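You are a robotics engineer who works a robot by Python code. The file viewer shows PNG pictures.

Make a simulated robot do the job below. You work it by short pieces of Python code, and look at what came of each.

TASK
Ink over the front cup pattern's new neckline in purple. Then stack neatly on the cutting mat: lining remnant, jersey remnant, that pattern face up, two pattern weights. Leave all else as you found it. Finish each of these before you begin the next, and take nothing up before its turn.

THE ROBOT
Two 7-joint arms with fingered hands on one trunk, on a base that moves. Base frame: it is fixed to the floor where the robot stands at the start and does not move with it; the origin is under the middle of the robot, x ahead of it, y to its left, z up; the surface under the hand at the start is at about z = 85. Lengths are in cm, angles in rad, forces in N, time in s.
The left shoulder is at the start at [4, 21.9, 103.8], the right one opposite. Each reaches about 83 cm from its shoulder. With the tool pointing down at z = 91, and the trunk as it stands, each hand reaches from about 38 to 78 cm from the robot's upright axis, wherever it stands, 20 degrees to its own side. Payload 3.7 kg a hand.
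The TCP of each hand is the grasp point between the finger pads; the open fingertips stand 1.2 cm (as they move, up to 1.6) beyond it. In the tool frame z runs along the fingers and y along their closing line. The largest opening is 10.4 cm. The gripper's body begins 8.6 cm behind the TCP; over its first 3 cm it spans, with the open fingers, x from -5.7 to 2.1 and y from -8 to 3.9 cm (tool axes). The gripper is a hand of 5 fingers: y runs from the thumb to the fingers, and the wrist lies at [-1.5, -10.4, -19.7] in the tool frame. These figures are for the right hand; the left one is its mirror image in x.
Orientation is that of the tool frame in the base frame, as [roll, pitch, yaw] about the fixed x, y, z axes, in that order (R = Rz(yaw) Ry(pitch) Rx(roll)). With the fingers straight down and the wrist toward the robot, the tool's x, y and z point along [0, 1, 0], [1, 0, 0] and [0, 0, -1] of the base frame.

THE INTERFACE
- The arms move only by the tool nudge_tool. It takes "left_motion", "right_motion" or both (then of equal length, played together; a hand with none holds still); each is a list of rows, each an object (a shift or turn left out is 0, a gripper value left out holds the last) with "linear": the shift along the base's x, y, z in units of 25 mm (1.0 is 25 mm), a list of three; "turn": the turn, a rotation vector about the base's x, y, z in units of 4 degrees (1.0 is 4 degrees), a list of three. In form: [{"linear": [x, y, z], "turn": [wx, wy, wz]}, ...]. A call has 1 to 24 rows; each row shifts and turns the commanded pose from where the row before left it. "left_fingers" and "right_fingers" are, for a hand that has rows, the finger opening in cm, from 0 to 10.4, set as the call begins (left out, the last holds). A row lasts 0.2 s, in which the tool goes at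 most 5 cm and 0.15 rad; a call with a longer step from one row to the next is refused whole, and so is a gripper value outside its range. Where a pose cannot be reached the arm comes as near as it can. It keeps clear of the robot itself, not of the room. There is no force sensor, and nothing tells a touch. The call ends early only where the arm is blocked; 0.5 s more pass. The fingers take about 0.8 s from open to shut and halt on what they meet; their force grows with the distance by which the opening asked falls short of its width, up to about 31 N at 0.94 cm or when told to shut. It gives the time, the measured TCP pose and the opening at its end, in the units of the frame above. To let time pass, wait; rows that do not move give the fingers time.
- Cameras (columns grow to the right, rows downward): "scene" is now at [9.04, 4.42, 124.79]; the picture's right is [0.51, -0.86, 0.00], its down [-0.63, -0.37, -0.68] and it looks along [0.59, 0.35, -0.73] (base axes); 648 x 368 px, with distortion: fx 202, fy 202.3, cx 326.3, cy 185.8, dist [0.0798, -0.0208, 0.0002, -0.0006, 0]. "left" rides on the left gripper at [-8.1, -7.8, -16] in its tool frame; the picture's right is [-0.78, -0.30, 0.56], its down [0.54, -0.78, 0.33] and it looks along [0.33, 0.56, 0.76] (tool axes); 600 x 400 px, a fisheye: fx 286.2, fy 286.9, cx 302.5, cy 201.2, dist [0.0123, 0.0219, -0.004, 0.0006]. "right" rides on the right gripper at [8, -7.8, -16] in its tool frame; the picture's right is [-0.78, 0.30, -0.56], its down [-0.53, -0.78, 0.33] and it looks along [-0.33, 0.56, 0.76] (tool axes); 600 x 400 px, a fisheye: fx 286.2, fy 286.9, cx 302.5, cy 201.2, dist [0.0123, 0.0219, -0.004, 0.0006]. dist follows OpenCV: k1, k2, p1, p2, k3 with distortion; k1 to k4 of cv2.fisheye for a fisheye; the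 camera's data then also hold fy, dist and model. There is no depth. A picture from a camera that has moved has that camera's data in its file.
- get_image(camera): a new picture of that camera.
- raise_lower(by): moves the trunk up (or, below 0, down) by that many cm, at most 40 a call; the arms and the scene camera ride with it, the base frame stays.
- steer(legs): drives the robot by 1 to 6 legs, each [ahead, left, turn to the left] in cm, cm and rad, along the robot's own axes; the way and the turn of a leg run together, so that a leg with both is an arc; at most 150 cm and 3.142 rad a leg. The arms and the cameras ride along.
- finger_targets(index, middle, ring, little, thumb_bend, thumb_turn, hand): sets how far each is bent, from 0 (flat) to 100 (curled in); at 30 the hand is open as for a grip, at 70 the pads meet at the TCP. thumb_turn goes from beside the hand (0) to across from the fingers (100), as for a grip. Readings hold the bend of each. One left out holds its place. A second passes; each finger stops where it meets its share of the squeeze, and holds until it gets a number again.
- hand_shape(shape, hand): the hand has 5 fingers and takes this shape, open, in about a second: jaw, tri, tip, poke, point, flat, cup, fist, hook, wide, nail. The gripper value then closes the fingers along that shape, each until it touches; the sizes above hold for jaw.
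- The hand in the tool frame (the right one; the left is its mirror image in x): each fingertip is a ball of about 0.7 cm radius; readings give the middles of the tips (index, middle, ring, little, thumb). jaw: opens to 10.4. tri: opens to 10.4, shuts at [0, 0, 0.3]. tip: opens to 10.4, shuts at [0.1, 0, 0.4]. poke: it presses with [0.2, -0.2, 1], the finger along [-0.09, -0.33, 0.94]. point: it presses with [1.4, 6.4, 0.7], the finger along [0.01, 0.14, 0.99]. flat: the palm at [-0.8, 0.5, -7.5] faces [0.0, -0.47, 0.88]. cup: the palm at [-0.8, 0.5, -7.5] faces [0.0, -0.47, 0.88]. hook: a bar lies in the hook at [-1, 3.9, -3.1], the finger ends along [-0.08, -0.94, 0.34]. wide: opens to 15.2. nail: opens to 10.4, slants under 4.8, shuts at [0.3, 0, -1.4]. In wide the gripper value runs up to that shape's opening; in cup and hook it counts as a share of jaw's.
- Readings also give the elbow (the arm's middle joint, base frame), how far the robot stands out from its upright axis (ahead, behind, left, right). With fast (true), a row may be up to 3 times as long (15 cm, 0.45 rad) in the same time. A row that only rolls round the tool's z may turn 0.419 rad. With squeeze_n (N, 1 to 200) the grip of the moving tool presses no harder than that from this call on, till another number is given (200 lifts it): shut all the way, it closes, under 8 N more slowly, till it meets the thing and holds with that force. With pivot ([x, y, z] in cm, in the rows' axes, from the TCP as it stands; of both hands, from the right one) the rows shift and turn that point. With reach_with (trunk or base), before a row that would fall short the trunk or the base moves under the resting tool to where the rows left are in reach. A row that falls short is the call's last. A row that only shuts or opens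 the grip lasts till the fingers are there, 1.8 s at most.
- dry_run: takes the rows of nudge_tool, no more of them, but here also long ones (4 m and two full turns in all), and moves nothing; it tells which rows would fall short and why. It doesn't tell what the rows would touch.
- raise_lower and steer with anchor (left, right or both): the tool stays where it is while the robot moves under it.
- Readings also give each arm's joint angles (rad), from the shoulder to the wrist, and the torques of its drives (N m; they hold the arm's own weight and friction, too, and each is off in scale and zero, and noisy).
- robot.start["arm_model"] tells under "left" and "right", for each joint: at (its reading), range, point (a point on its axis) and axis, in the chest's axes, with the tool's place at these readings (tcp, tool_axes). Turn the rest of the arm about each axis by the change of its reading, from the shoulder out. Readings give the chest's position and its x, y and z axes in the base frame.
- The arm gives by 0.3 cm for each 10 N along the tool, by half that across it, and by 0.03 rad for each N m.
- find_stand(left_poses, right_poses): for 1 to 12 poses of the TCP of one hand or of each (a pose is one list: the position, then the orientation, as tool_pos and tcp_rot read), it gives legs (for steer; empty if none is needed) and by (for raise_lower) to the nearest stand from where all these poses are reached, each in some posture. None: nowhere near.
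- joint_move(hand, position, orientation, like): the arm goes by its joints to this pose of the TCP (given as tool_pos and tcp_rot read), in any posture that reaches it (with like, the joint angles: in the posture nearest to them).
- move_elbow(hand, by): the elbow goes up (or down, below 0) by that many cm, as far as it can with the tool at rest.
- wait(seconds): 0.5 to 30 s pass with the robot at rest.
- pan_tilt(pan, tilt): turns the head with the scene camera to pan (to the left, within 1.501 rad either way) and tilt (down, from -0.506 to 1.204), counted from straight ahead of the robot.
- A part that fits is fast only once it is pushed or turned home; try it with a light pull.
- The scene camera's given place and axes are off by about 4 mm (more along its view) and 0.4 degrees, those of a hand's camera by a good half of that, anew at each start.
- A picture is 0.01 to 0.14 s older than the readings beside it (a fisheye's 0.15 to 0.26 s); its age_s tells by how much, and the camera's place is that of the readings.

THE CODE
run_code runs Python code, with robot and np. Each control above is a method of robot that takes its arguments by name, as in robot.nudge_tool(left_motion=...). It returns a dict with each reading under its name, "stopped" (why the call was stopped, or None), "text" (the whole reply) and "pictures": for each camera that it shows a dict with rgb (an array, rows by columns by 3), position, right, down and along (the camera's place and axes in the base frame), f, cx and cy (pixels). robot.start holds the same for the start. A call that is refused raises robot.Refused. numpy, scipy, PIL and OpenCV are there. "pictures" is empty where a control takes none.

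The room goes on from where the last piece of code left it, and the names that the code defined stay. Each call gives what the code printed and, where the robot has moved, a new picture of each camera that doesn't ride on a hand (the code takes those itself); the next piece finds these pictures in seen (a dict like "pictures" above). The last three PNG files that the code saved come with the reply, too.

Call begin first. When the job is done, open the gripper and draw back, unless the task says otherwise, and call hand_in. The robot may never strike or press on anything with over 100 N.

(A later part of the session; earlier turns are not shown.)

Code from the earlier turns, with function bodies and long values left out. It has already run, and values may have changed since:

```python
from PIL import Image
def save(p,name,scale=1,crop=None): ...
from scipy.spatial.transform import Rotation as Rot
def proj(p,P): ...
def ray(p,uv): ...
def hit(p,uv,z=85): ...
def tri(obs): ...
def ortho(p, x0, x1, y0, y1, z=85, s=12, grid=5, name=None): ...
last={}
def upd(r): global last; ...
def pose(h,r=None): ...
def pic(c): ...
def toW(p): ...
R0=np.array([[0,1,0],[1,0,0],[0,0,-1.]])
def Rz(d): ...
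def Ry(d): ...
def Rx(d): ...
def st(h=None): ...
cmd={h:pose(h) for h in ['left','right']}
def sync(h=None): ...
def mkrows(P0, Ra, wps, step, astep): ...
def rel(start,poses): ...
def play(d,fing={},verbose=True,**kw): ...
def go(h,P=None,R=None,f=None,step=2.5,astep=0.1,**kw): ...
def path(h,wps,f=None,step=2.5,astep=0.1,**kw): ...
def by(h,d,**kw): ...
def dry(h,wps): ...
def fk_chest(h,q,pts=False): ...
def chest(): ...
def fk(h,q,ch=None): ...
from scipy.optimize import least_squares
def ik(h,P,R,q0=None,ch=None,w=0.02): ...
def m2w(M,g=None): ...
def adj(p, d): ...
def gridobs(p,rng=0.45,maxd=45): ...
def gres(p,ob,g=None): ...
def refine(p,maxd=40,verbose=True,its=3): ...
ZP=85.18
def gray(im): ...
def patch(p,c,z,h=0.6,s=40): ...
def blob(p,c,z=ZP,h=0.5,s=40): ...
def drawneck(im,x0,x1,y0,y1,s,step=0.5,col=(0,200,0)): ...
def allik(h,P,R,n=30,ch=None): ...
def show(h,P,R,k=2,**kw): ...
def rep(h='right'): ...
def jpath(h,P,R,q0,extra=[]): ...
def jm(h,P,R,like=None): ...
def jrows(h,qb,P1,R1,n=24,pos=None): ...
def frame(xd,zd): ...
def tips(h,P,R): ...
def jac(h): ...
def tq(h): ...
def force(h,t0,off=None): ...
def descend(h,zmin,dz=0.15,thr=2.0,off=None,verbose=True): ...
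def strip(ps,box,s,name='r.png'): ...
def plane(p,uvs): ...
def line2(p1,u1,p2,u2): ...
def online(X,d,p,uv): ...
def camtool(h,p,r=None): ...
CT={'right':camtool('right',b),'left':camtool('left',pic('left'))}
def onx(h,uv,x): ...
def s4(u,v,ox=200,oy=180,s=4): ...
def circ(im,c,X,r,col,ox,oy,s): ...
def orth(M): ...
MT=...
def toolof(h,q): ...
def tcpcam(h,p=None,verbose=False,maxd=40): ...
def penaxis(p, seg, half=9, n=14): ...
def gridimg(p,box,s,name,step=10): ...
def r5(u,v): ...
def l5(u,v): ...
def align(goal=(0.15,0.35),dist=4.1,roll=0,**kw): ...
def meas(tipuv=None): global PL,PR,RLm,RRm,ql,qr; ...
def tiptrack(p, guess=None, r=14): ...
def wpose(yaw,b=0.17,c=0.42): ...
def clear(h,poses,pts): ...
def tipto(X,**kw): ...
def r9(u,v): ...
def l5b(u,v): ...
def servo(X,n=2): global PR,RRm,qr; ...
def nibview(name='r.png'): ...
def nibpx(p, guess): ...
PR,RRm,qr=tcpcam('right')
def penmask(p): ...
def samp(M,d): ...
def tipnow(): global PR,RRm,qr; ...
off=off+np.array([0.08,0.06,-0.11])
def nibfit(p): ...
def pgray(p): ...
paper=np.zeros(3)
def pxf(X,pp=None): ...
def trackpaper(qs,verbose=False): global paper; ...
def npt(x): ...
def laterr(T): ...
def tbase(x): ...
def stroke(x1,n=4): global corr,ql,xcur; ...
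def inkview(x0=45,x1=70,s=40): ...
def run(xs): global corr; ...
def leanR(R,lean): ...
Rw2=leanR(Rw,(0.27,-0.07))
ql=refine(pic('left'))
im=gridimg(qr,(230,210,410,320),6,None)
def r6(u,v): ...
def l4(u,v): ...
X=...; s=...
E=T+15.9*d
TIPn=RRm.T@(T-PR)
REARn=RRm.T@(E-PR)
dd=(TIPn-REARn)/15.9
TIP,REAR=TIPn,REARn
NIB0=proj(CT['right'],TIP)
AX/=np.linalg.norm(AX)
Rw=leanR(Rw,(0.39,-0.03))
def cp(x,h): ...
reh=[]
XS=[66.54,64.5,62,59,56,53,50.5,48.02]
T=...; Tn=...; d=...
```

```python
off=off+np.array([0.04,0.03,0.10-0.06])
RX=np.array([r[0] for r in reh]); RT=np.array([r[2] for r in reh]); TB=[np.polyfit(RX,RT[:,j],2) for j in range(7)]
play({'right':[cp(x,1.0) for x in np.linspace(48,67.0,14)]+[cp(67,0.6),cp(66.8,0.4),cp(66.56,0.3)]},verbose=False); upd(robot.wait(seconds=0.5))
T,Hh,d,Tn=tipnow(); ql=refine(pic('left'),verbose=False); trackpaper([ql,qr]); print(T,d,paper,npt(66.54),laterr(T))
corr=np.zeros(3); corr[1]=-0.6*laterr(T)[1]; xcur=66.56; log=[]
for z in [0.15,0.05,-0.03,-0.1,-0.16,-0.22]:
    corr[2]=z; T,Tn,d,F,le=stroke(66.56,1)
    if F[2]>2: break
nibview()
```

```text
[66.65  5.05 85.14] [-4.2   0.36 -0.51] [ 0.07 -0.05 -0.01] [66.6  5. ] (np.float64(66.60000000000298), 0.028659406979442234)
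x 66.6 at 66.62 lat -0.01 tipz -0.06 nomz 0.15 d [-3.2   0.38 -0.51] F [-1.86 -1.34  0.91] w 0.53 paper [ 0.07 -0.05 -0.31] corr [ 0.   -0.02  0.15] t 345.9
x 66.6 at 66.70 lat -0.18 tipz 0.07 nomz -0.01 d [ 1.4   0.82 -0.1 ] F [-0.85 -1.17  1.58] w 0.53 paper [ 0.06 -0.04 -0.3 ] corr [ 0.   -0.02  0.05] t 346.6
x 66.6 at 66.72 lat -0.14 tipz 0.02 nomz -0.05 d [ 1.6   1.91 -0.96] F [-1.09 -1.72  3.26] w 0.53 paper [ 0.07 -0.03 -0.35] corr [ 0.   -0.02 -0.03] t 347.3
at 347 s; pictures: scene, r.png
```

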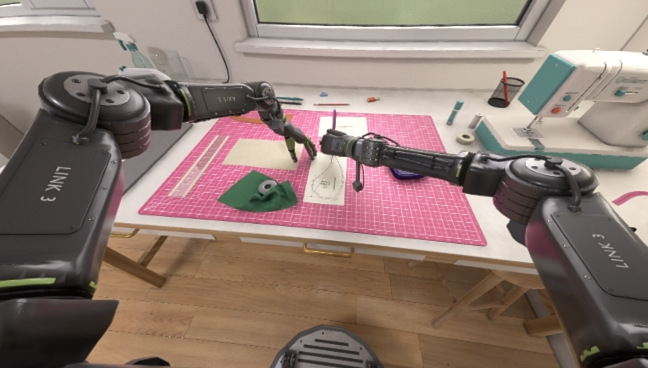

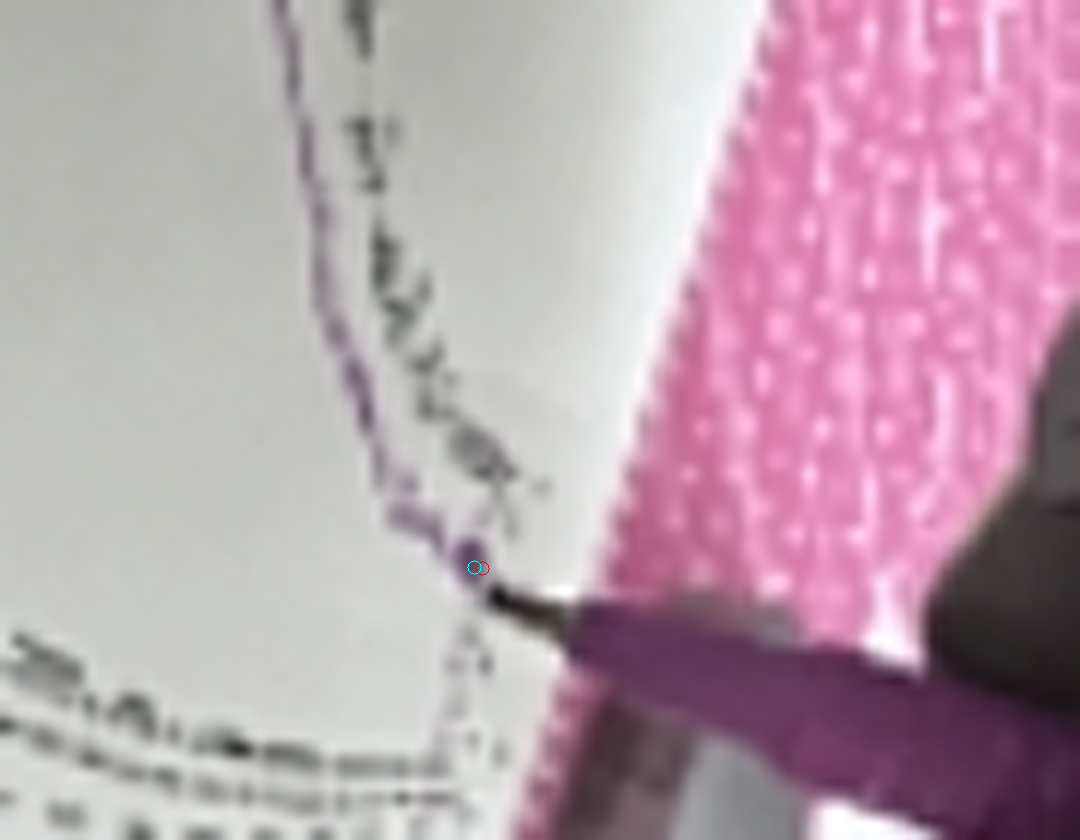

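```python
def run(xs,Ft=2.5):
    global corr
    for x in xs:
        x_,T,Tn,d,F,le=log[-1]
        corr[1]+=-0.55*(le-0.01)
        corr[2]+=np.clip((F[2]-Ft)*0.015,-0.03,0.06)
        T,Tn,d,F,le=stroke(x,3)
        if abs(le)>0.22 or F[2]>6 or last['right_grip_width']<0.2 or abs(d[1])>4: print('halt'); break
corr[1]+=0.04
run([65.7,64.7,63.7,62.6,61.5,60.4]); nibview(); inkview(55,70,60)
```

```text
x 65.7 at 65.90 lat -0.21 tipz 0.16 nomz 0.04 d [ 3.    5.77 -3.34] F [2.   1.38 3.18] w 0.44 paper [ 0.07 -0.05 -0.31] corr [ 0.    0.11 -0.02] t 348.4
halt
at 348 s; pictures: scene, r.png, o1.png
```

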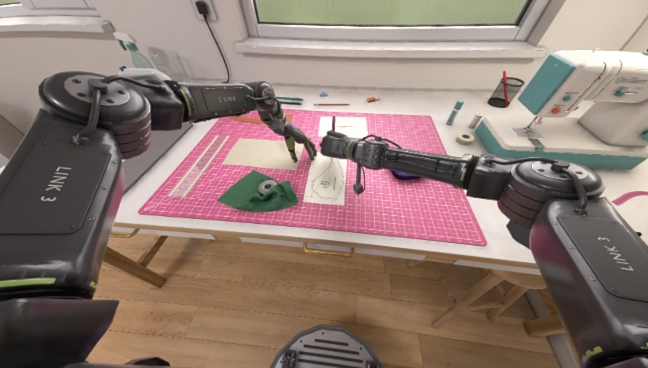

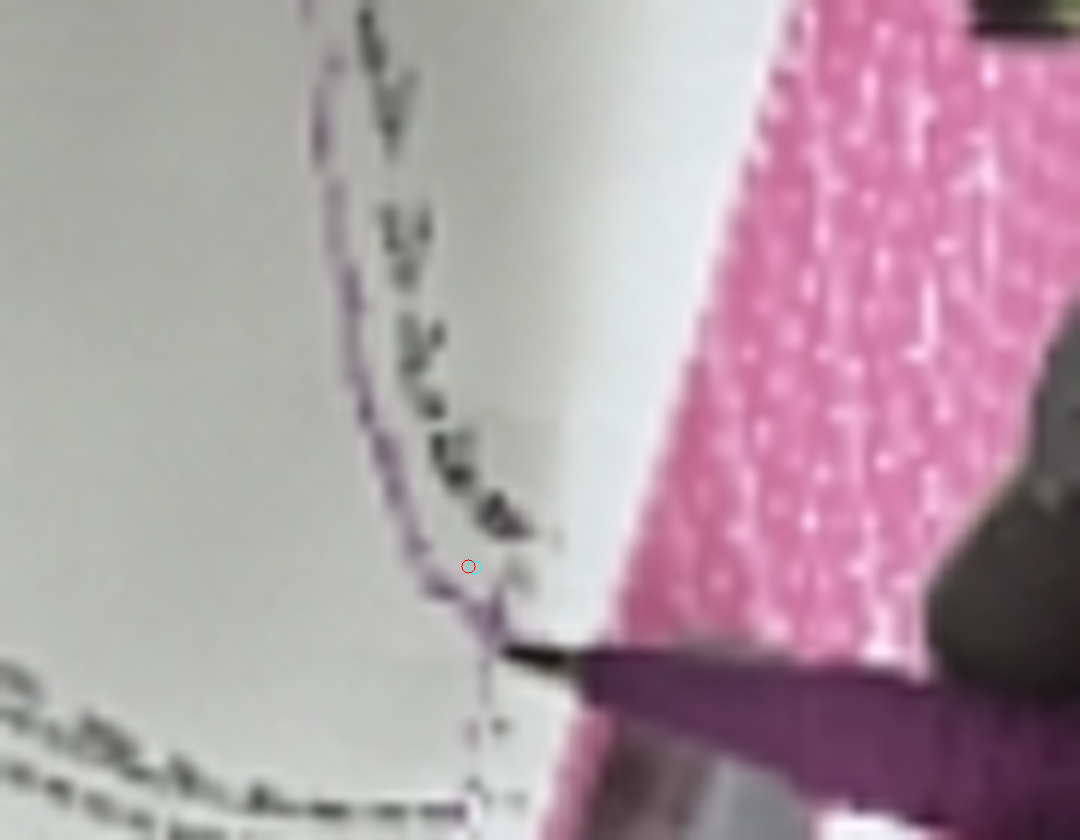

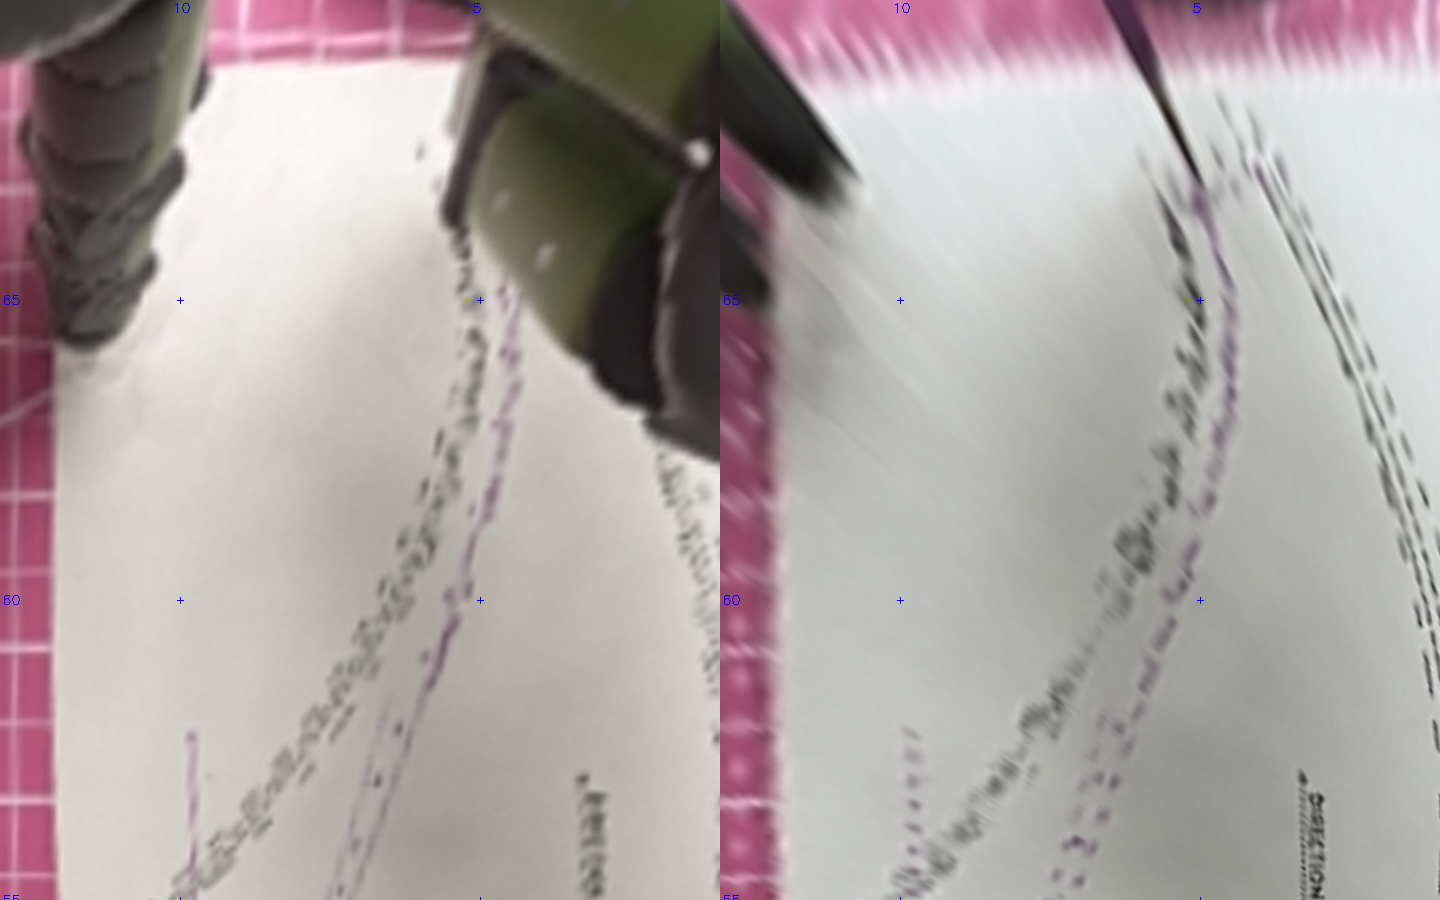

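```python
def look(tag=''):
    T,Hh,d,Tn=tipnow(); F=force('right',tbase(66),Rw@TIP)
    print(tag,'nib on paper',Hh,'nom',Tn,'d',d,'depth if touching %.2f'%np.linalg.norm(Hh-qr['position']),'F',F,'w',last['right_grip_width'],np.array(last['right_fingertips'])[[0,1,4]].ravel()); return Hh,d,F
ims=[qr]
for i in range(3):
    by('right',[0.3,0.02,0],verbose=False); look(i); ims.append(qr)
strip(ims,(225,205,305,275),5); save(pic('left'),'l.png',3,crop=(100,0,450,200))
```

```text
0 nib on paper [66.83  4.87 85.18] nom [66.06  4.86 85.2 ] d [ 3.4   4.32 -2.85] depth if touching 19.71 F [0.9  1.06 2.45] w 0.42 [ 0.87  0.79  0.38 -1.01  0.72  0.28 -0.19 -0.89  0.2 ]
1 nib on paper [66.83  4.79 85.18] nom [66.34  4.85 85.12] d [ 3.2   3.57 -4.2 ] depth if touching 19.41 F [-0.9  -0.22  2.43] w 0.41 [ 0.87  0.79  0.38 -1.01  0.72  0.28 -0.12 -0.96  0.19]
2 nib on paper [66.13  4.8  85.18] nom [66.67  4.83 85.01] d [-0.2  -3.42 -1.61] depth if touching 18.50 F [-1.11 -1.34  1.04] w 0.34 [ 0.87  0.39  0.3  -0.91  0.59  0.27  0.07 -0.54  0.13]
at 351 s; pictures: scene, r.png, l.png
```

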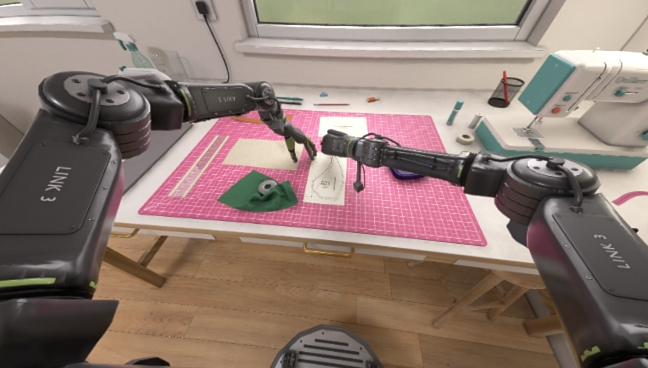

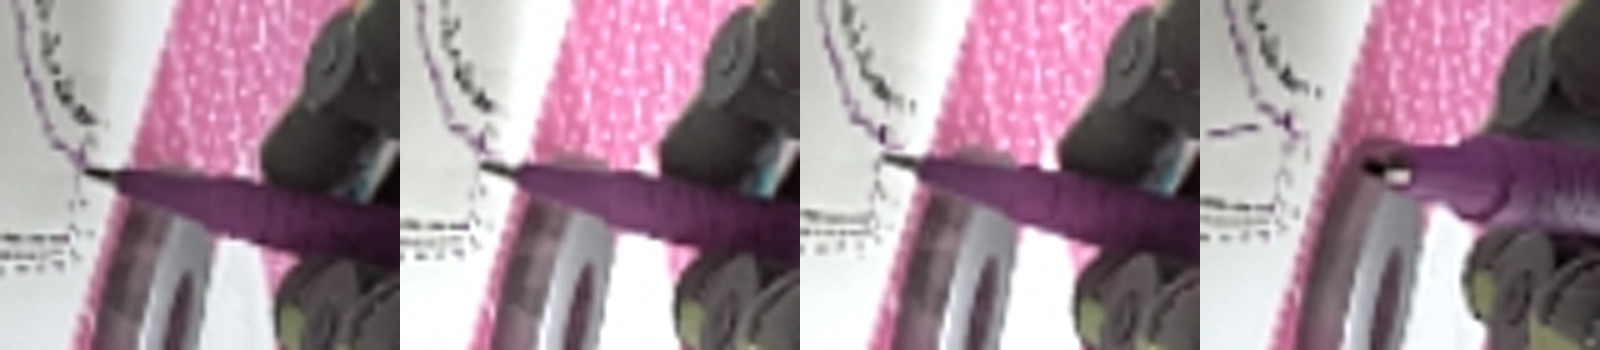

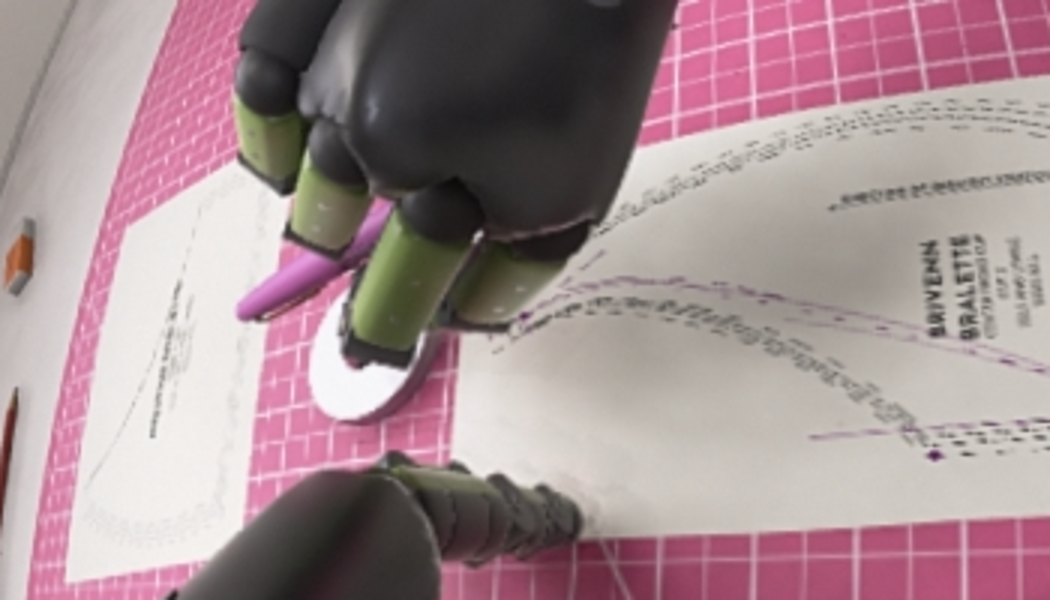

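```python
PR,RRm,qr=tcpcam('right'); PL,RLm,ql=tcpcam('left'); s_=pic('scene'); rep()
gridimg(qr,(190,170,410,330),5,'r.png'); gridimg(ql,(140,10,360,170),5,'l.png'); gridimg(s_,(290,100,400,190),9,'s.png');
```

```text
w 0.34 bend [71.0, 71.0, 100.0, 100.0, 73.0, 100.0] tips [[0.87, 0.39, 0.3], [-0.91, 0.59, 0.27], [-2.52, -0.4, -6.61], [-3.78, -0.56, -7.18], [0.07, -0.54, 0.13]] tq [17.97, -1.06, 8.24, -1.26, -0.19, 0.5, 0.06]
at 351 s; pictures: r.png, l.png, s.png
```

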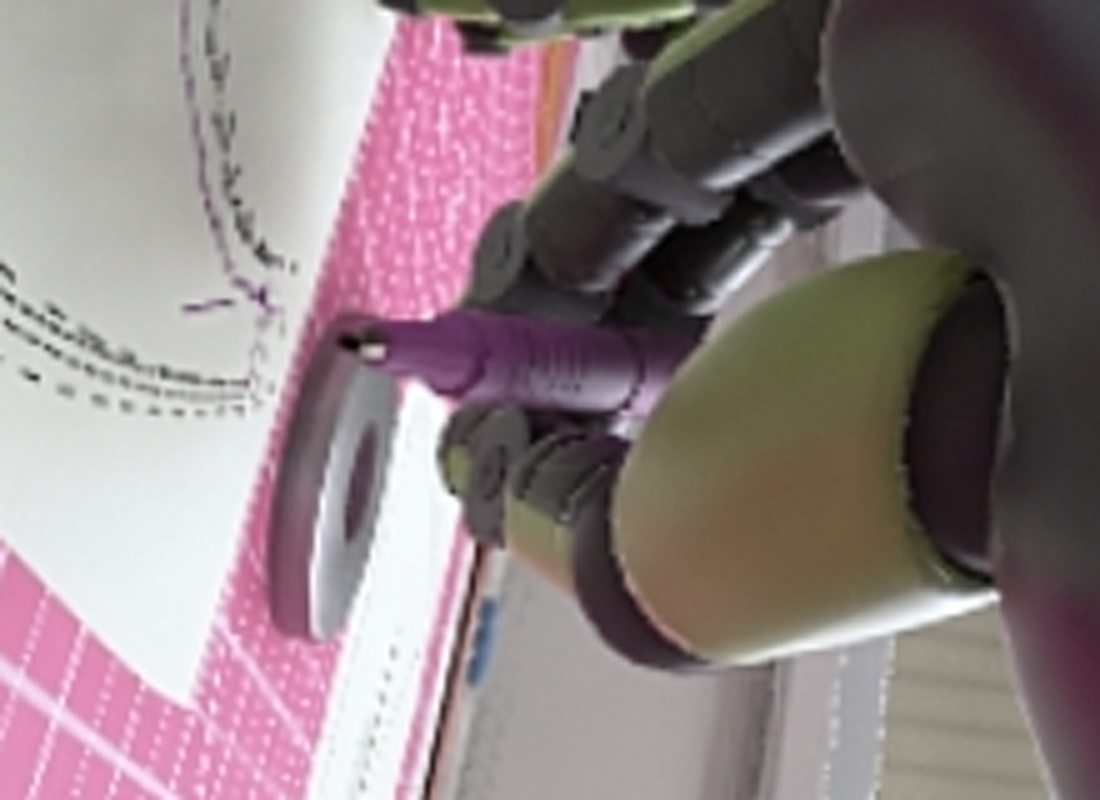

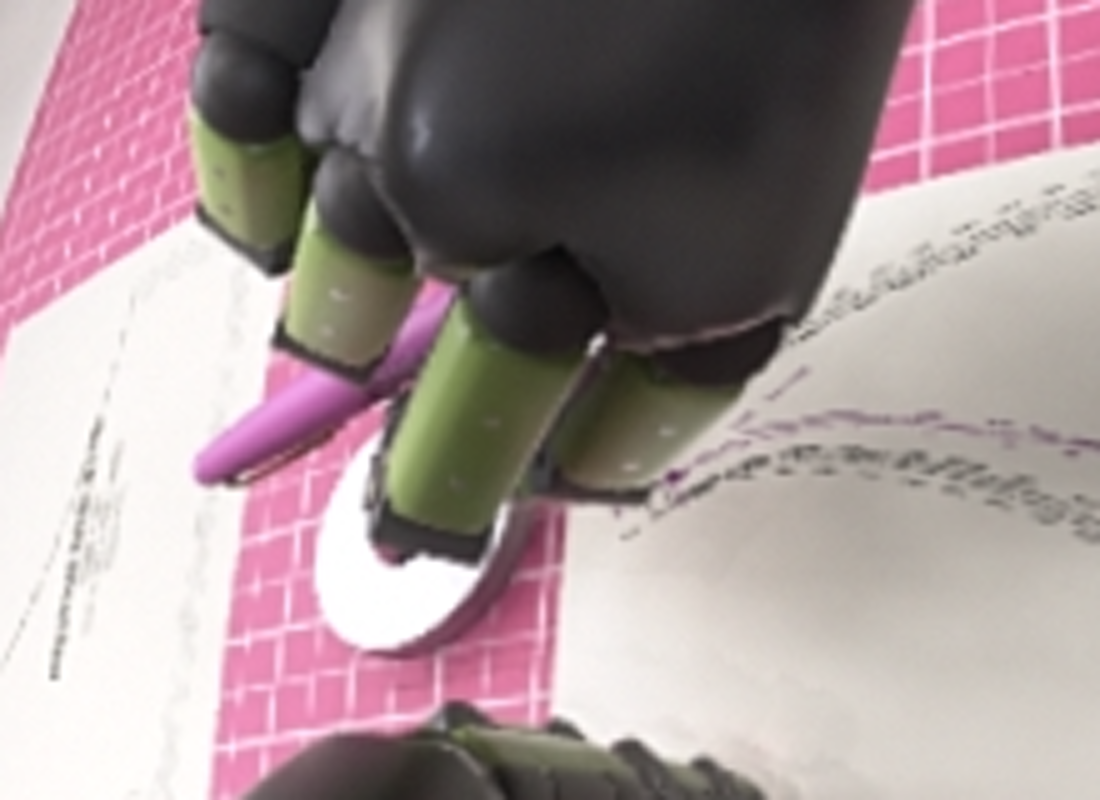

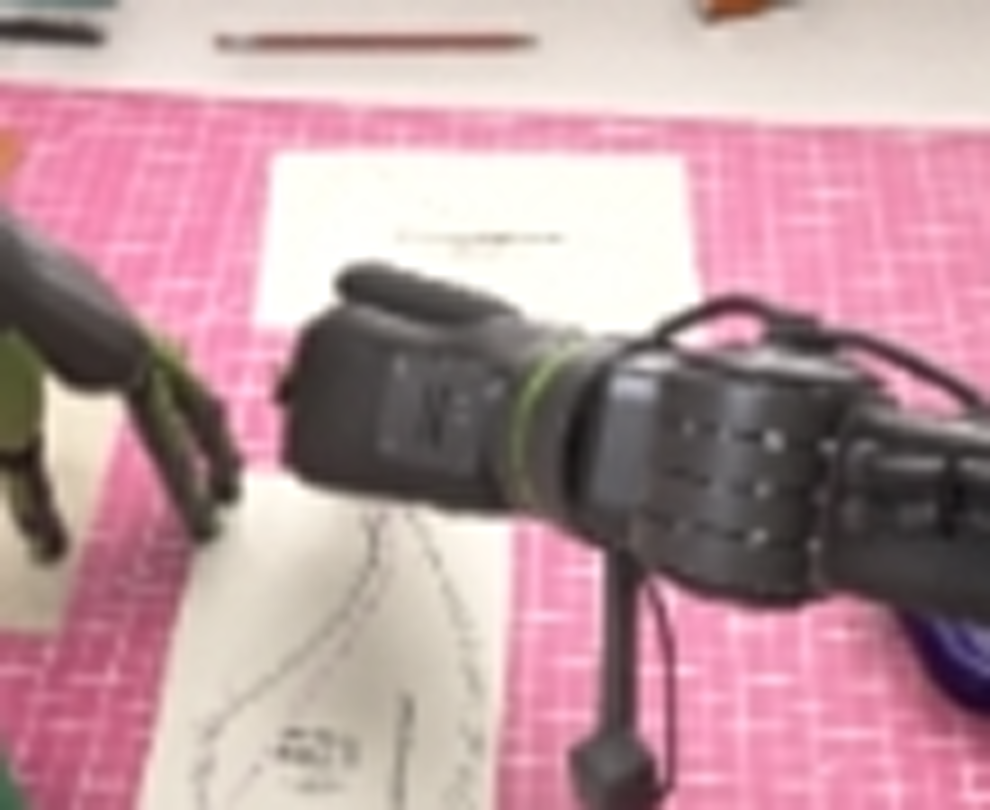

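```python
def ra(u,v): return s4(u,v,190,170,5)
def la(u,v): return s4(u,v,140,10,5)
X,d,s=line2(qr,[ra(338,341),ra(450,352),ra(560,365),ra(650,378)],ql,[la(198,470),la(300,412),la(385,358),la(435,300)])
Tq=online(X,d,qr,ra(338,341)); Eq=online(X,d,ql,la(198,470)); print(s,Tq,Eq,np.linalg.norm(Tq-Eq))
Eq2=None
# use known length and the two end rays, with the pen passing the fingertips
r1=ray(qr,ra(338,341))[0]; r2=ray(ql,la(198,470))[0]; n1,c1=plane(qr,[ra(338,341),ra(450,352),ra(560,365),ra(650,378)])
def f(t):
    A=qr['position']+r1*t[0]; B=ql['position']+r2*t[1]; return [np.linalg.norm(A-B)-15.95,n1@B-c1]
t=least_squares(f,[15,30]).x; A=qr['position']+r1*t[0]; B=ql['position']+r2*t[1]; print(A,B,RRm.T@(A-PR),RRm.T@(B-PR))
by('right',[0,0,1.5],step=0.4); print(last['right_grip_width'])
by('right',[-9,-11,0],step=0.8); rep()
PR,RRm,qr=tcpcam('right'); gridimg(qr,(190,170,410,330),4,'r.png'); ql=refine(pic('left')); save(ql,'l.png',2); ortho(ql,55,70,0,10,z=ZP,s=70,name='o1.png');
```

```text
0.7193122458343706 [53.98 -1.38 89.38] [70.66  7.1  92.41] 18.95736450445191
[56.85 -0.02 88.68] [70.6   7.08 92.55] [ 5.95 -4.79 -9.45] [-4.19  2.85  0.22]
right at [67.99  4.81 90.55] err [ 0.02  0.24 -0.06] aerr [0.05 0.08 0.04] w 0.0 t 351.9
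0.0
right at [58.94 -6.42 90.4 ] err [-0.03  0.01 -0.21] aerr [0.11 0.07 0.08] w 0.0 t 356.0
w 0.0 bend [70.0, 71.0, 100.0, 100.0, 70.0, 100.0] tips [[0.78, 0.21, 0.37], [-0.94, 0.22, 0.29], [-2.49, -0.54, -6.26], [-3.57, -0.61, -6.81], [-0.07, -0.66, 0.29]] tq [14.43, -0.48, 8.67, -0.34, -0.29, 0.44, 0.06]
n 276 res 0.05 dpos [ 0.09  0.   -0.09] drot [ 0.13 -0.07 -0.05]
at 356 s; pictures: scene, r.png, l.png, o1.png
```

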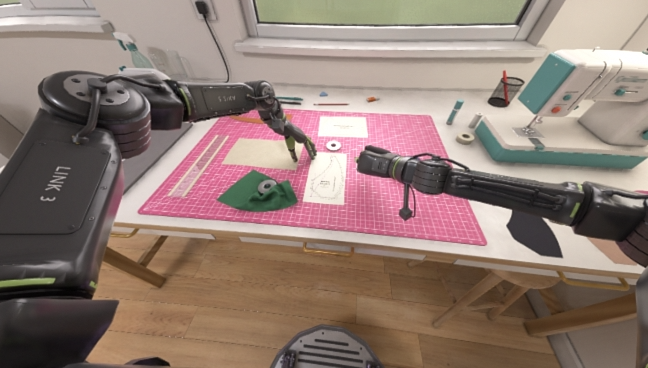

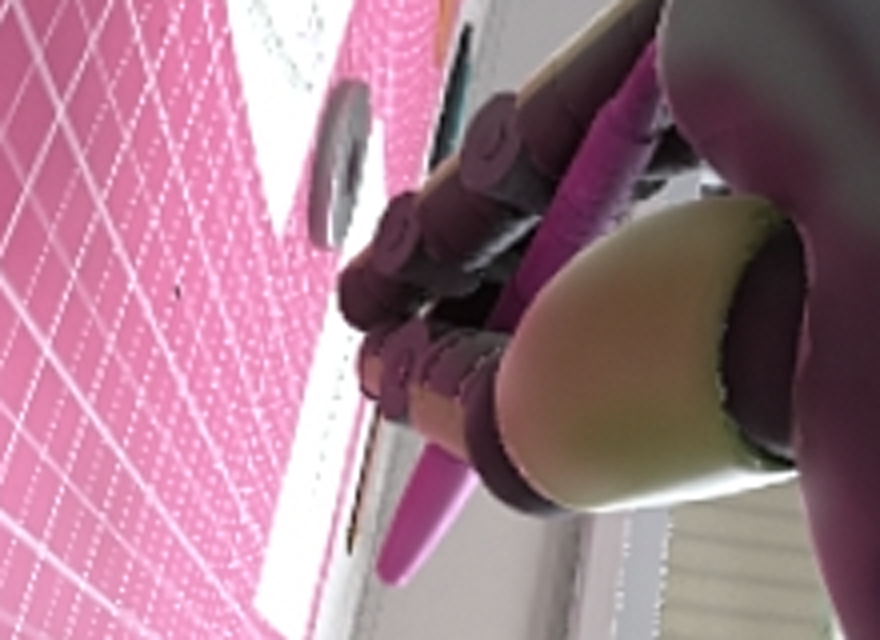

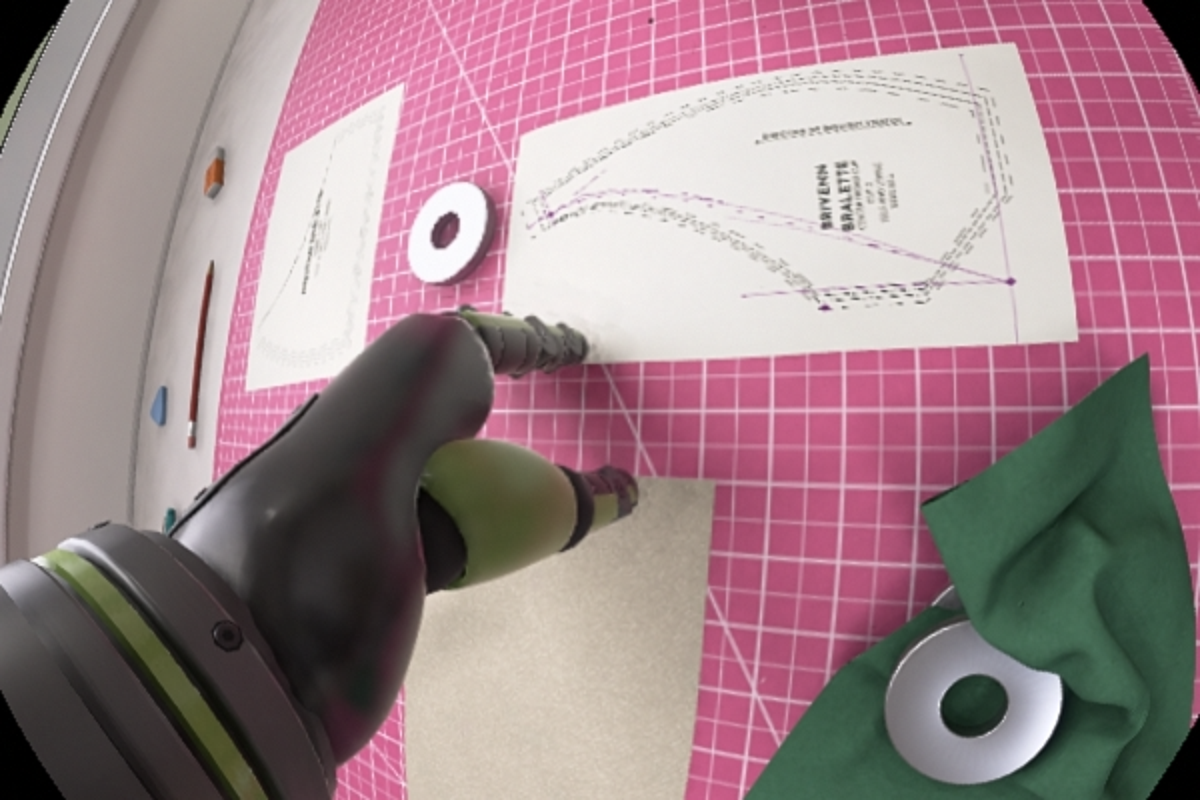

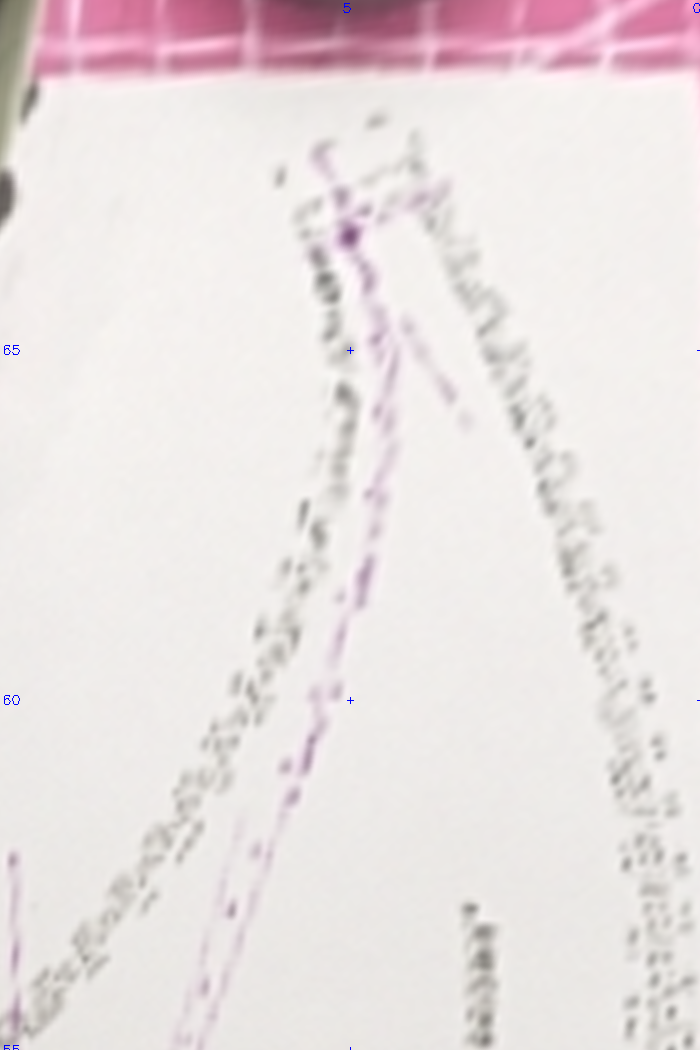

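```python
by('left',[0,0,3],step=0.8); go('left',[58,12,98],Rz(-58)@Ry(-15)@R0); upd(robot.wait(seconds=0.5))
PR,RRm,qr=tcpcam('right'); PL,RLm,ql=tcpcam('left'); save(ql,'l.png',2); save(qr,'r.png',2); print(PR); rep()
```

```text
left at [61.17 17.79 90.37] err [ 0.08 -0.18 -0.09] aerr [ 0.12  0.01 -0.03] w 4.72 t 357.3
left at [57.87 11.92 97.98] err [-0.13 -0.08 -0.02] aerr [-0.2  -0.19  0.2 ] w 4.72 t 358.9
[59.18 -6.39 90.49]
w 0.0 bend [70.0, 71.0, 100.0, 100.0, 70.0, 100.0] tips [[0.78, 0.21, 0.37], [-0.94, 0.22, 0.29], [-2.49, -0.54, -6.26], [-3.57, -0.61, -6.81], [-0.07, -0.66, 0.29]] tq [13.46, -0.45, 8.9, -0.37, -0.43, 0.41, 0.08]
at 359 s; pictures: scene, l.png, r.png
```

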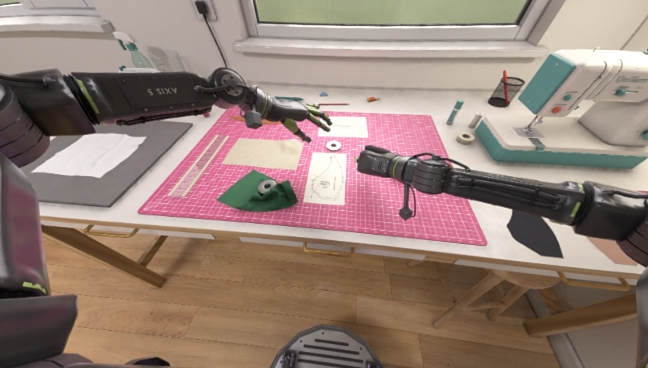

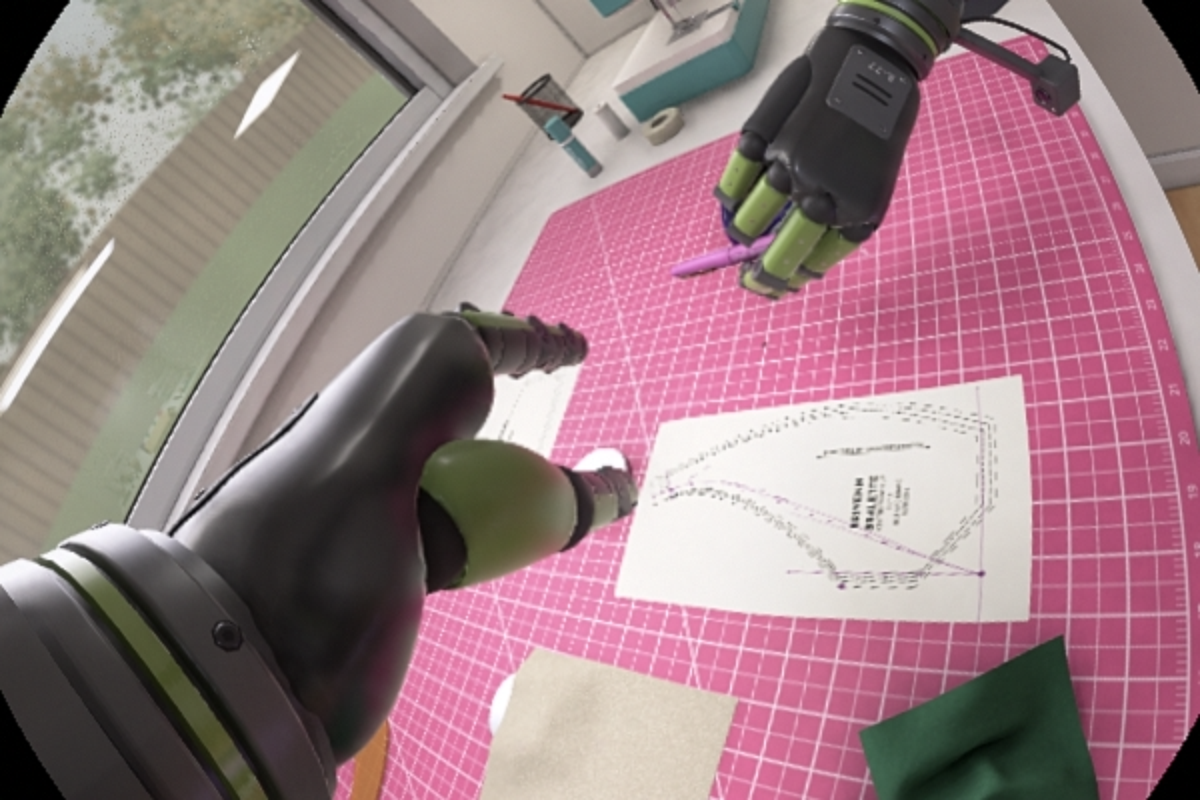

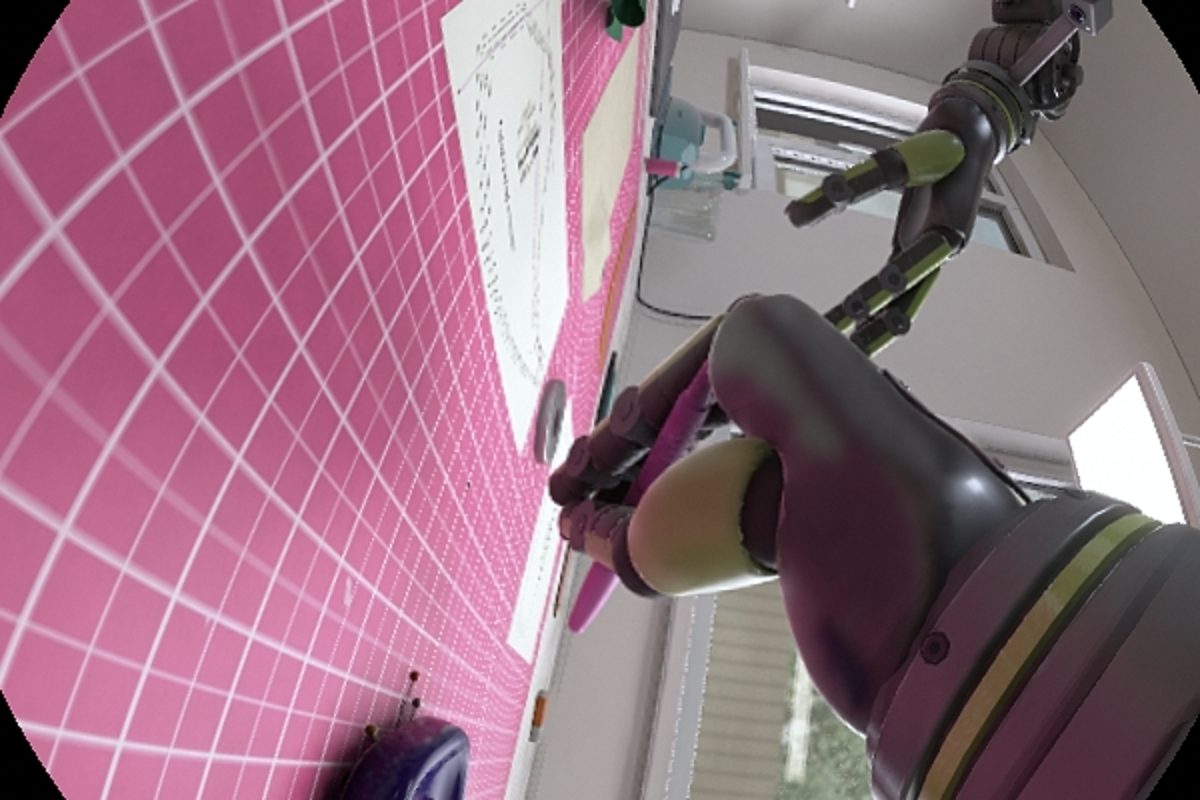

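```python
Eq,e=tri([(qr,np.array((577,629))/2-.25),(ql,np.array((672,271))/2-.25)]); print(Eq,e,RRm.T@(Eq-PR))
X,d,s=line2(qr,np.array([(577,629),(600,583),(655,470),(702,378)])/2-.25,ql,np.array([(672,271),(720,259),(770,245)])/2-.25); d=d*np.sign(-d[0]); print(s,d,RRm.T@d,Eq+15.95*d,RRm.T@(Eq+15.95*d-PR))
print(RRm)
```

```text
[67.03 -8.91 90.31] [array([-0.2, -0.2]), array([-0.1, -0.2])] [-4.48 -2.45  6.48]
0.4237578773181293 [-0.96  0.23  0.17] [ 0.41  0.24 -0.88] [51.77 -5.18 93.08] [ 2.1   1.43 -7.52]
[[-0.56  0.01  0.83]
 [ 0.1   0.99  0.06]
 [-0.82  0.12 -0.55]]
at 359 s; pictures: none, as the robot has not moved
```

```python
go('left',[55,20,100])
Rs=Ry(8)@cmd['right'][1]
go('right',[56.5,-6,89],Rs,step=0.8,astep=0.04); go('right',[56.5,-6,87.45],step=0.4); upd(robot.wait(seconds=0.5))
PR,RRm,qr=tcpcam('right'); print(PR,qr['position']); ims=[qr]
for w in [1.2,2.5,4.5,7]:
    go('right',f=w,verbose=False); upd(robot.wait(seconds=0.5)); ims.append(pic('right'))
strip(ims,(200,150,380,350),1.8); save(pic('left'),'l.png',2); save(ims[-1],'r2.png',2)
```

```text
left at [ 55.07  19.91 100.02] err [ 0.07 -0.09  0.02] aerr [-0.26 -0.1   0.2 ] w 4.72 t 360.7
right at [56.63 -5.93 88.97] err [ 0.13  0.07 -0.03] aerr [-0.1   0.12  0.03] w 0.0 t 362.0
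right at [56.69 -5.91 87.45] err [0.19 0.09 0.  ] aerr [-0.1   0.12  0.03] w 0.0 t 363.0
[56.77 -5.9  87.4 ] [ 39.31 -13.72  91.27]
at 369 s; pictures: scene, r.png, l.png, r2.png
```

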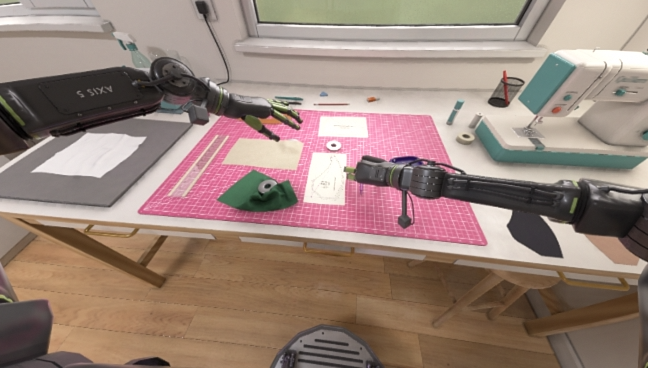

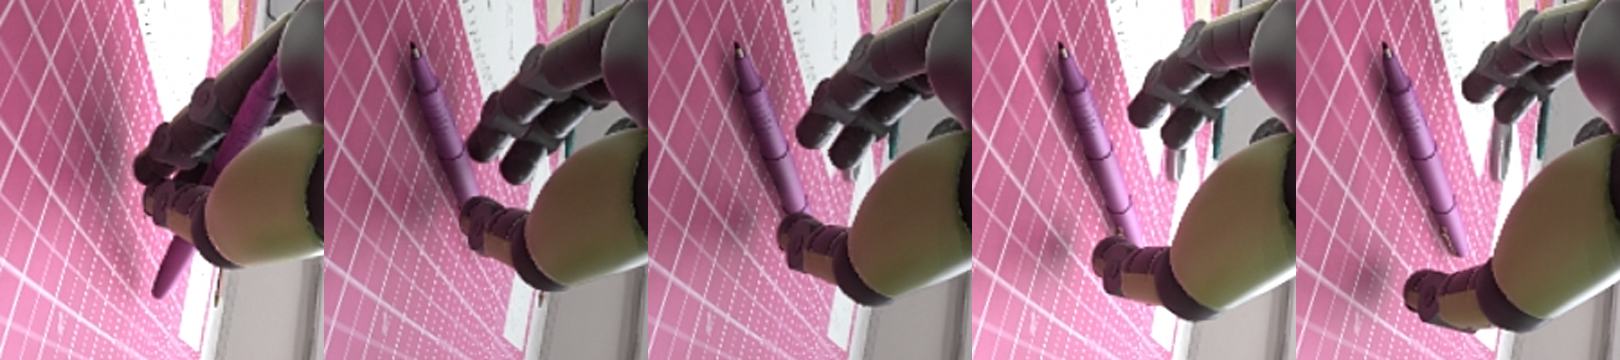

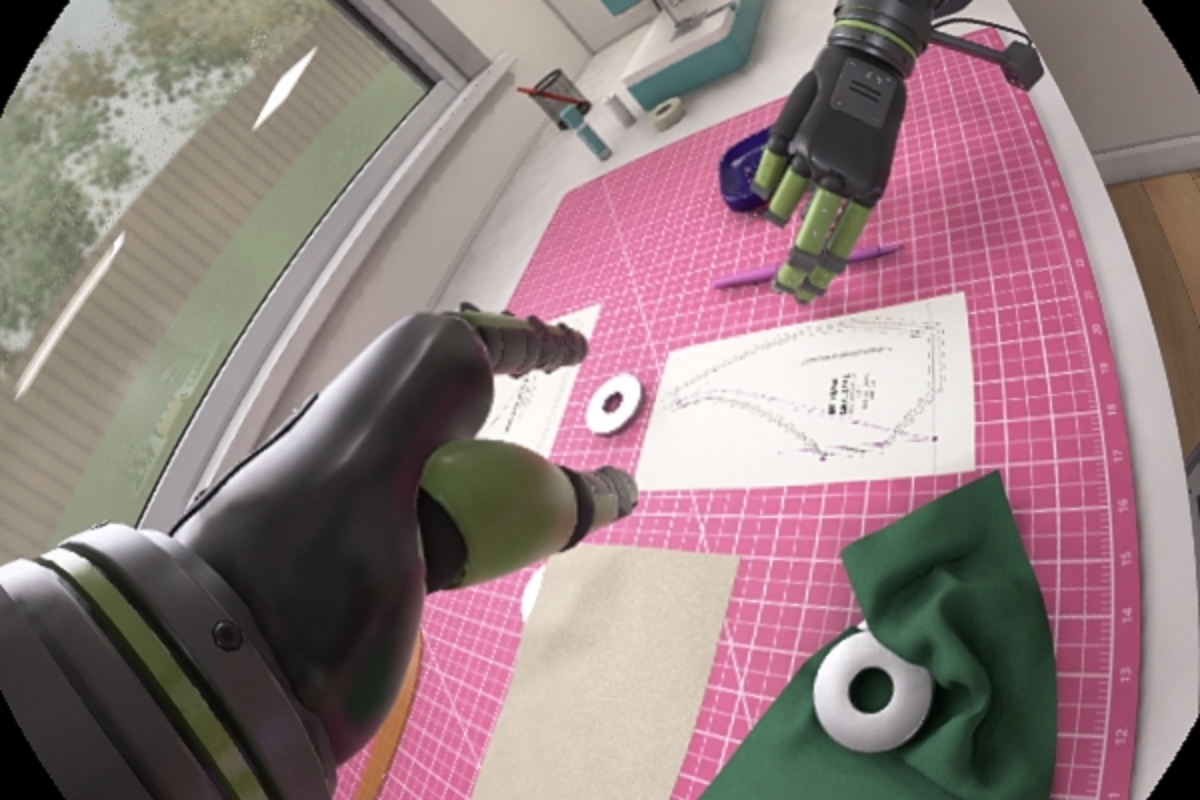

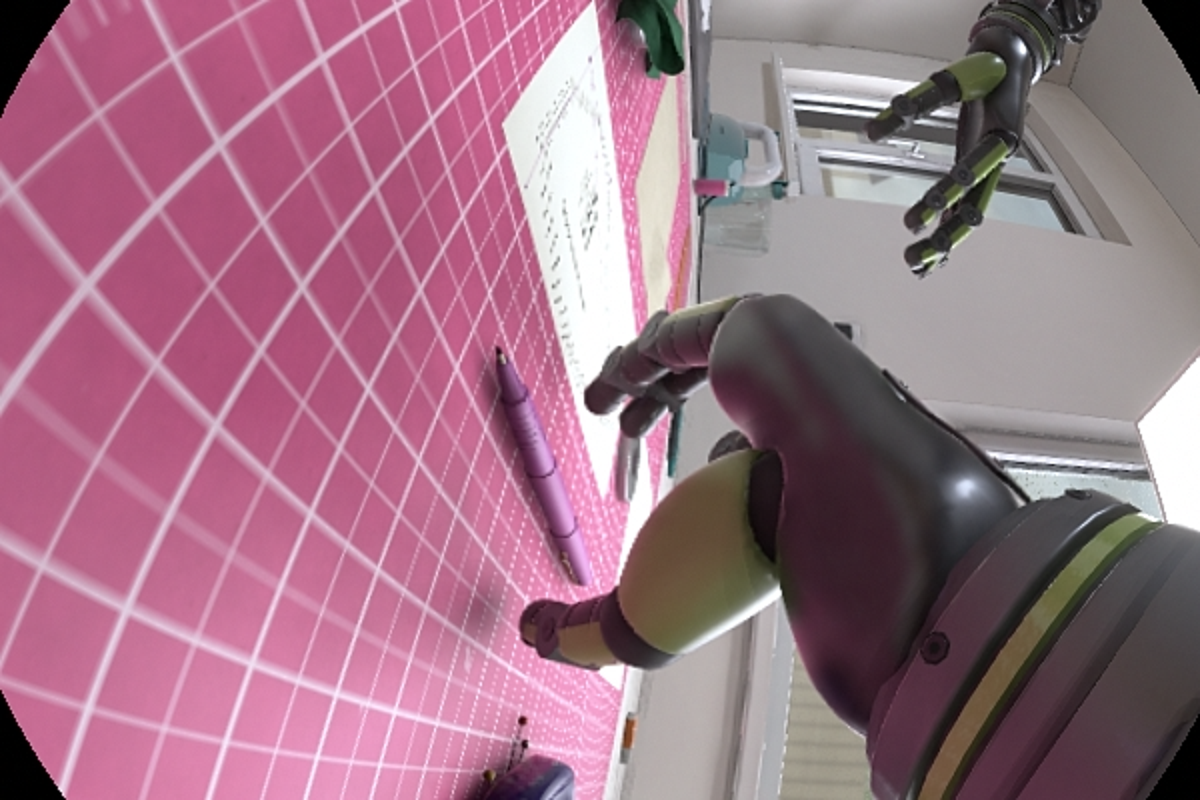

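```python
go('right',[55,-6,95],step=1.5)
upd(robot.hand_shape(shape='nail',hand='right'))
Rp=Rz(90)@R0
dry('right',[([53,-5.6,93],Rp),([53,-5.6,84.5],Rp)])
print(ik('right',np.array([53,-5.6,85]),Rp))
```

```text
right at [55.09 -5.83 94.95] err [ 0.09  0.17 -0.05] aerr [-0.11  0.06 -0.03] w 6.81 t 370.9
every row is in reach
right fingertips at the last pose, as now bent (base frame): [[49.6, 18.9, 84.1], [52.6, 13.5, 88.8], [54.2, 13.8, 90.0], [55.2, 14.1, 90.6], [53.7, 8.0, 84.3]]
(array([ 1.34,  0.5 , -1.43,  1.29,  1.87, -1.1 , -0.92]), np.float64(0.00978642104849647), array([[  4.2 , -15.13, 112.46],
       [  4.21, -21.97, 112.44],
       [ 12.35, -26.49, 110.52],
       [ 32.36, -35.26, 106.07],
       [ 40.37, -30.06, 105.37],
       [ 54.49, -16.04, 104.74],
       [ 54.49, -12.74, 100.34]]))
at 372 s; pictures: scene
```

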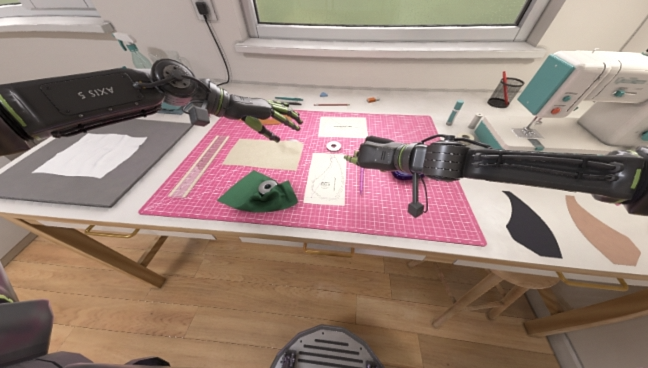

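```python
go('right',[53,-5.6,92],Rp,f=2.1); go('right',[53,-5.6,88]); upd(robot.wait(seconds=0.5)); st('right'); rep()
PR,RRm,qr=tcpcam('right'); PL,RLm,ql=tcpcam('left'); print(PR,tips('right',PR,RRm)[[0,4]])
a=ortho(qr,46,68,-11,0,z=85.68,s=45); b=ortho(ql,46,68,-11,0,z=85.68,s=45); Image.fromarray(np.hstack([a,b])).save('o1.png')
```

```text
right at [53.13 -5.59 91.99] err [ 0.13  0.01 -0.01] aerr [-0.03  0.17  0.15] w 2.13 t 376.8
right at [53.12 -5.79 88.02] err [ 0.12 -0.19  0.02] aerr [-0.03  0.29  0.15] w 2.13 t 378.1
right [53.31 -5.73 87.73] rel [ 0.2   0.25 90.15] w 2.13 nail q [1.677, 0.48, -1.911, 1.299, 2.318, -0.916, -1.052] elbow [ 32.83 -34.76 114.73]
w 2.13 bend [72.0, 93.0, 95.0, 96.0, 50.0, 100.0] tips [[0.35, 1.82, -1.27], [-0.91, -0.38, -4.7], [-2.58, -0.75, -5.56], [-3.64, -0.84, -6.14], [0.22, -1.93, -1.45]] tq [16.47, -1.05, 8.1, -2.29, 0.48, 0.32, 0.04]
[53.41 -5.68 87.78] [[53.07 -3.86 89.04]
 [53.21 -7.61 89.23]]
at 379 s; pictures: scene, o1.png
```

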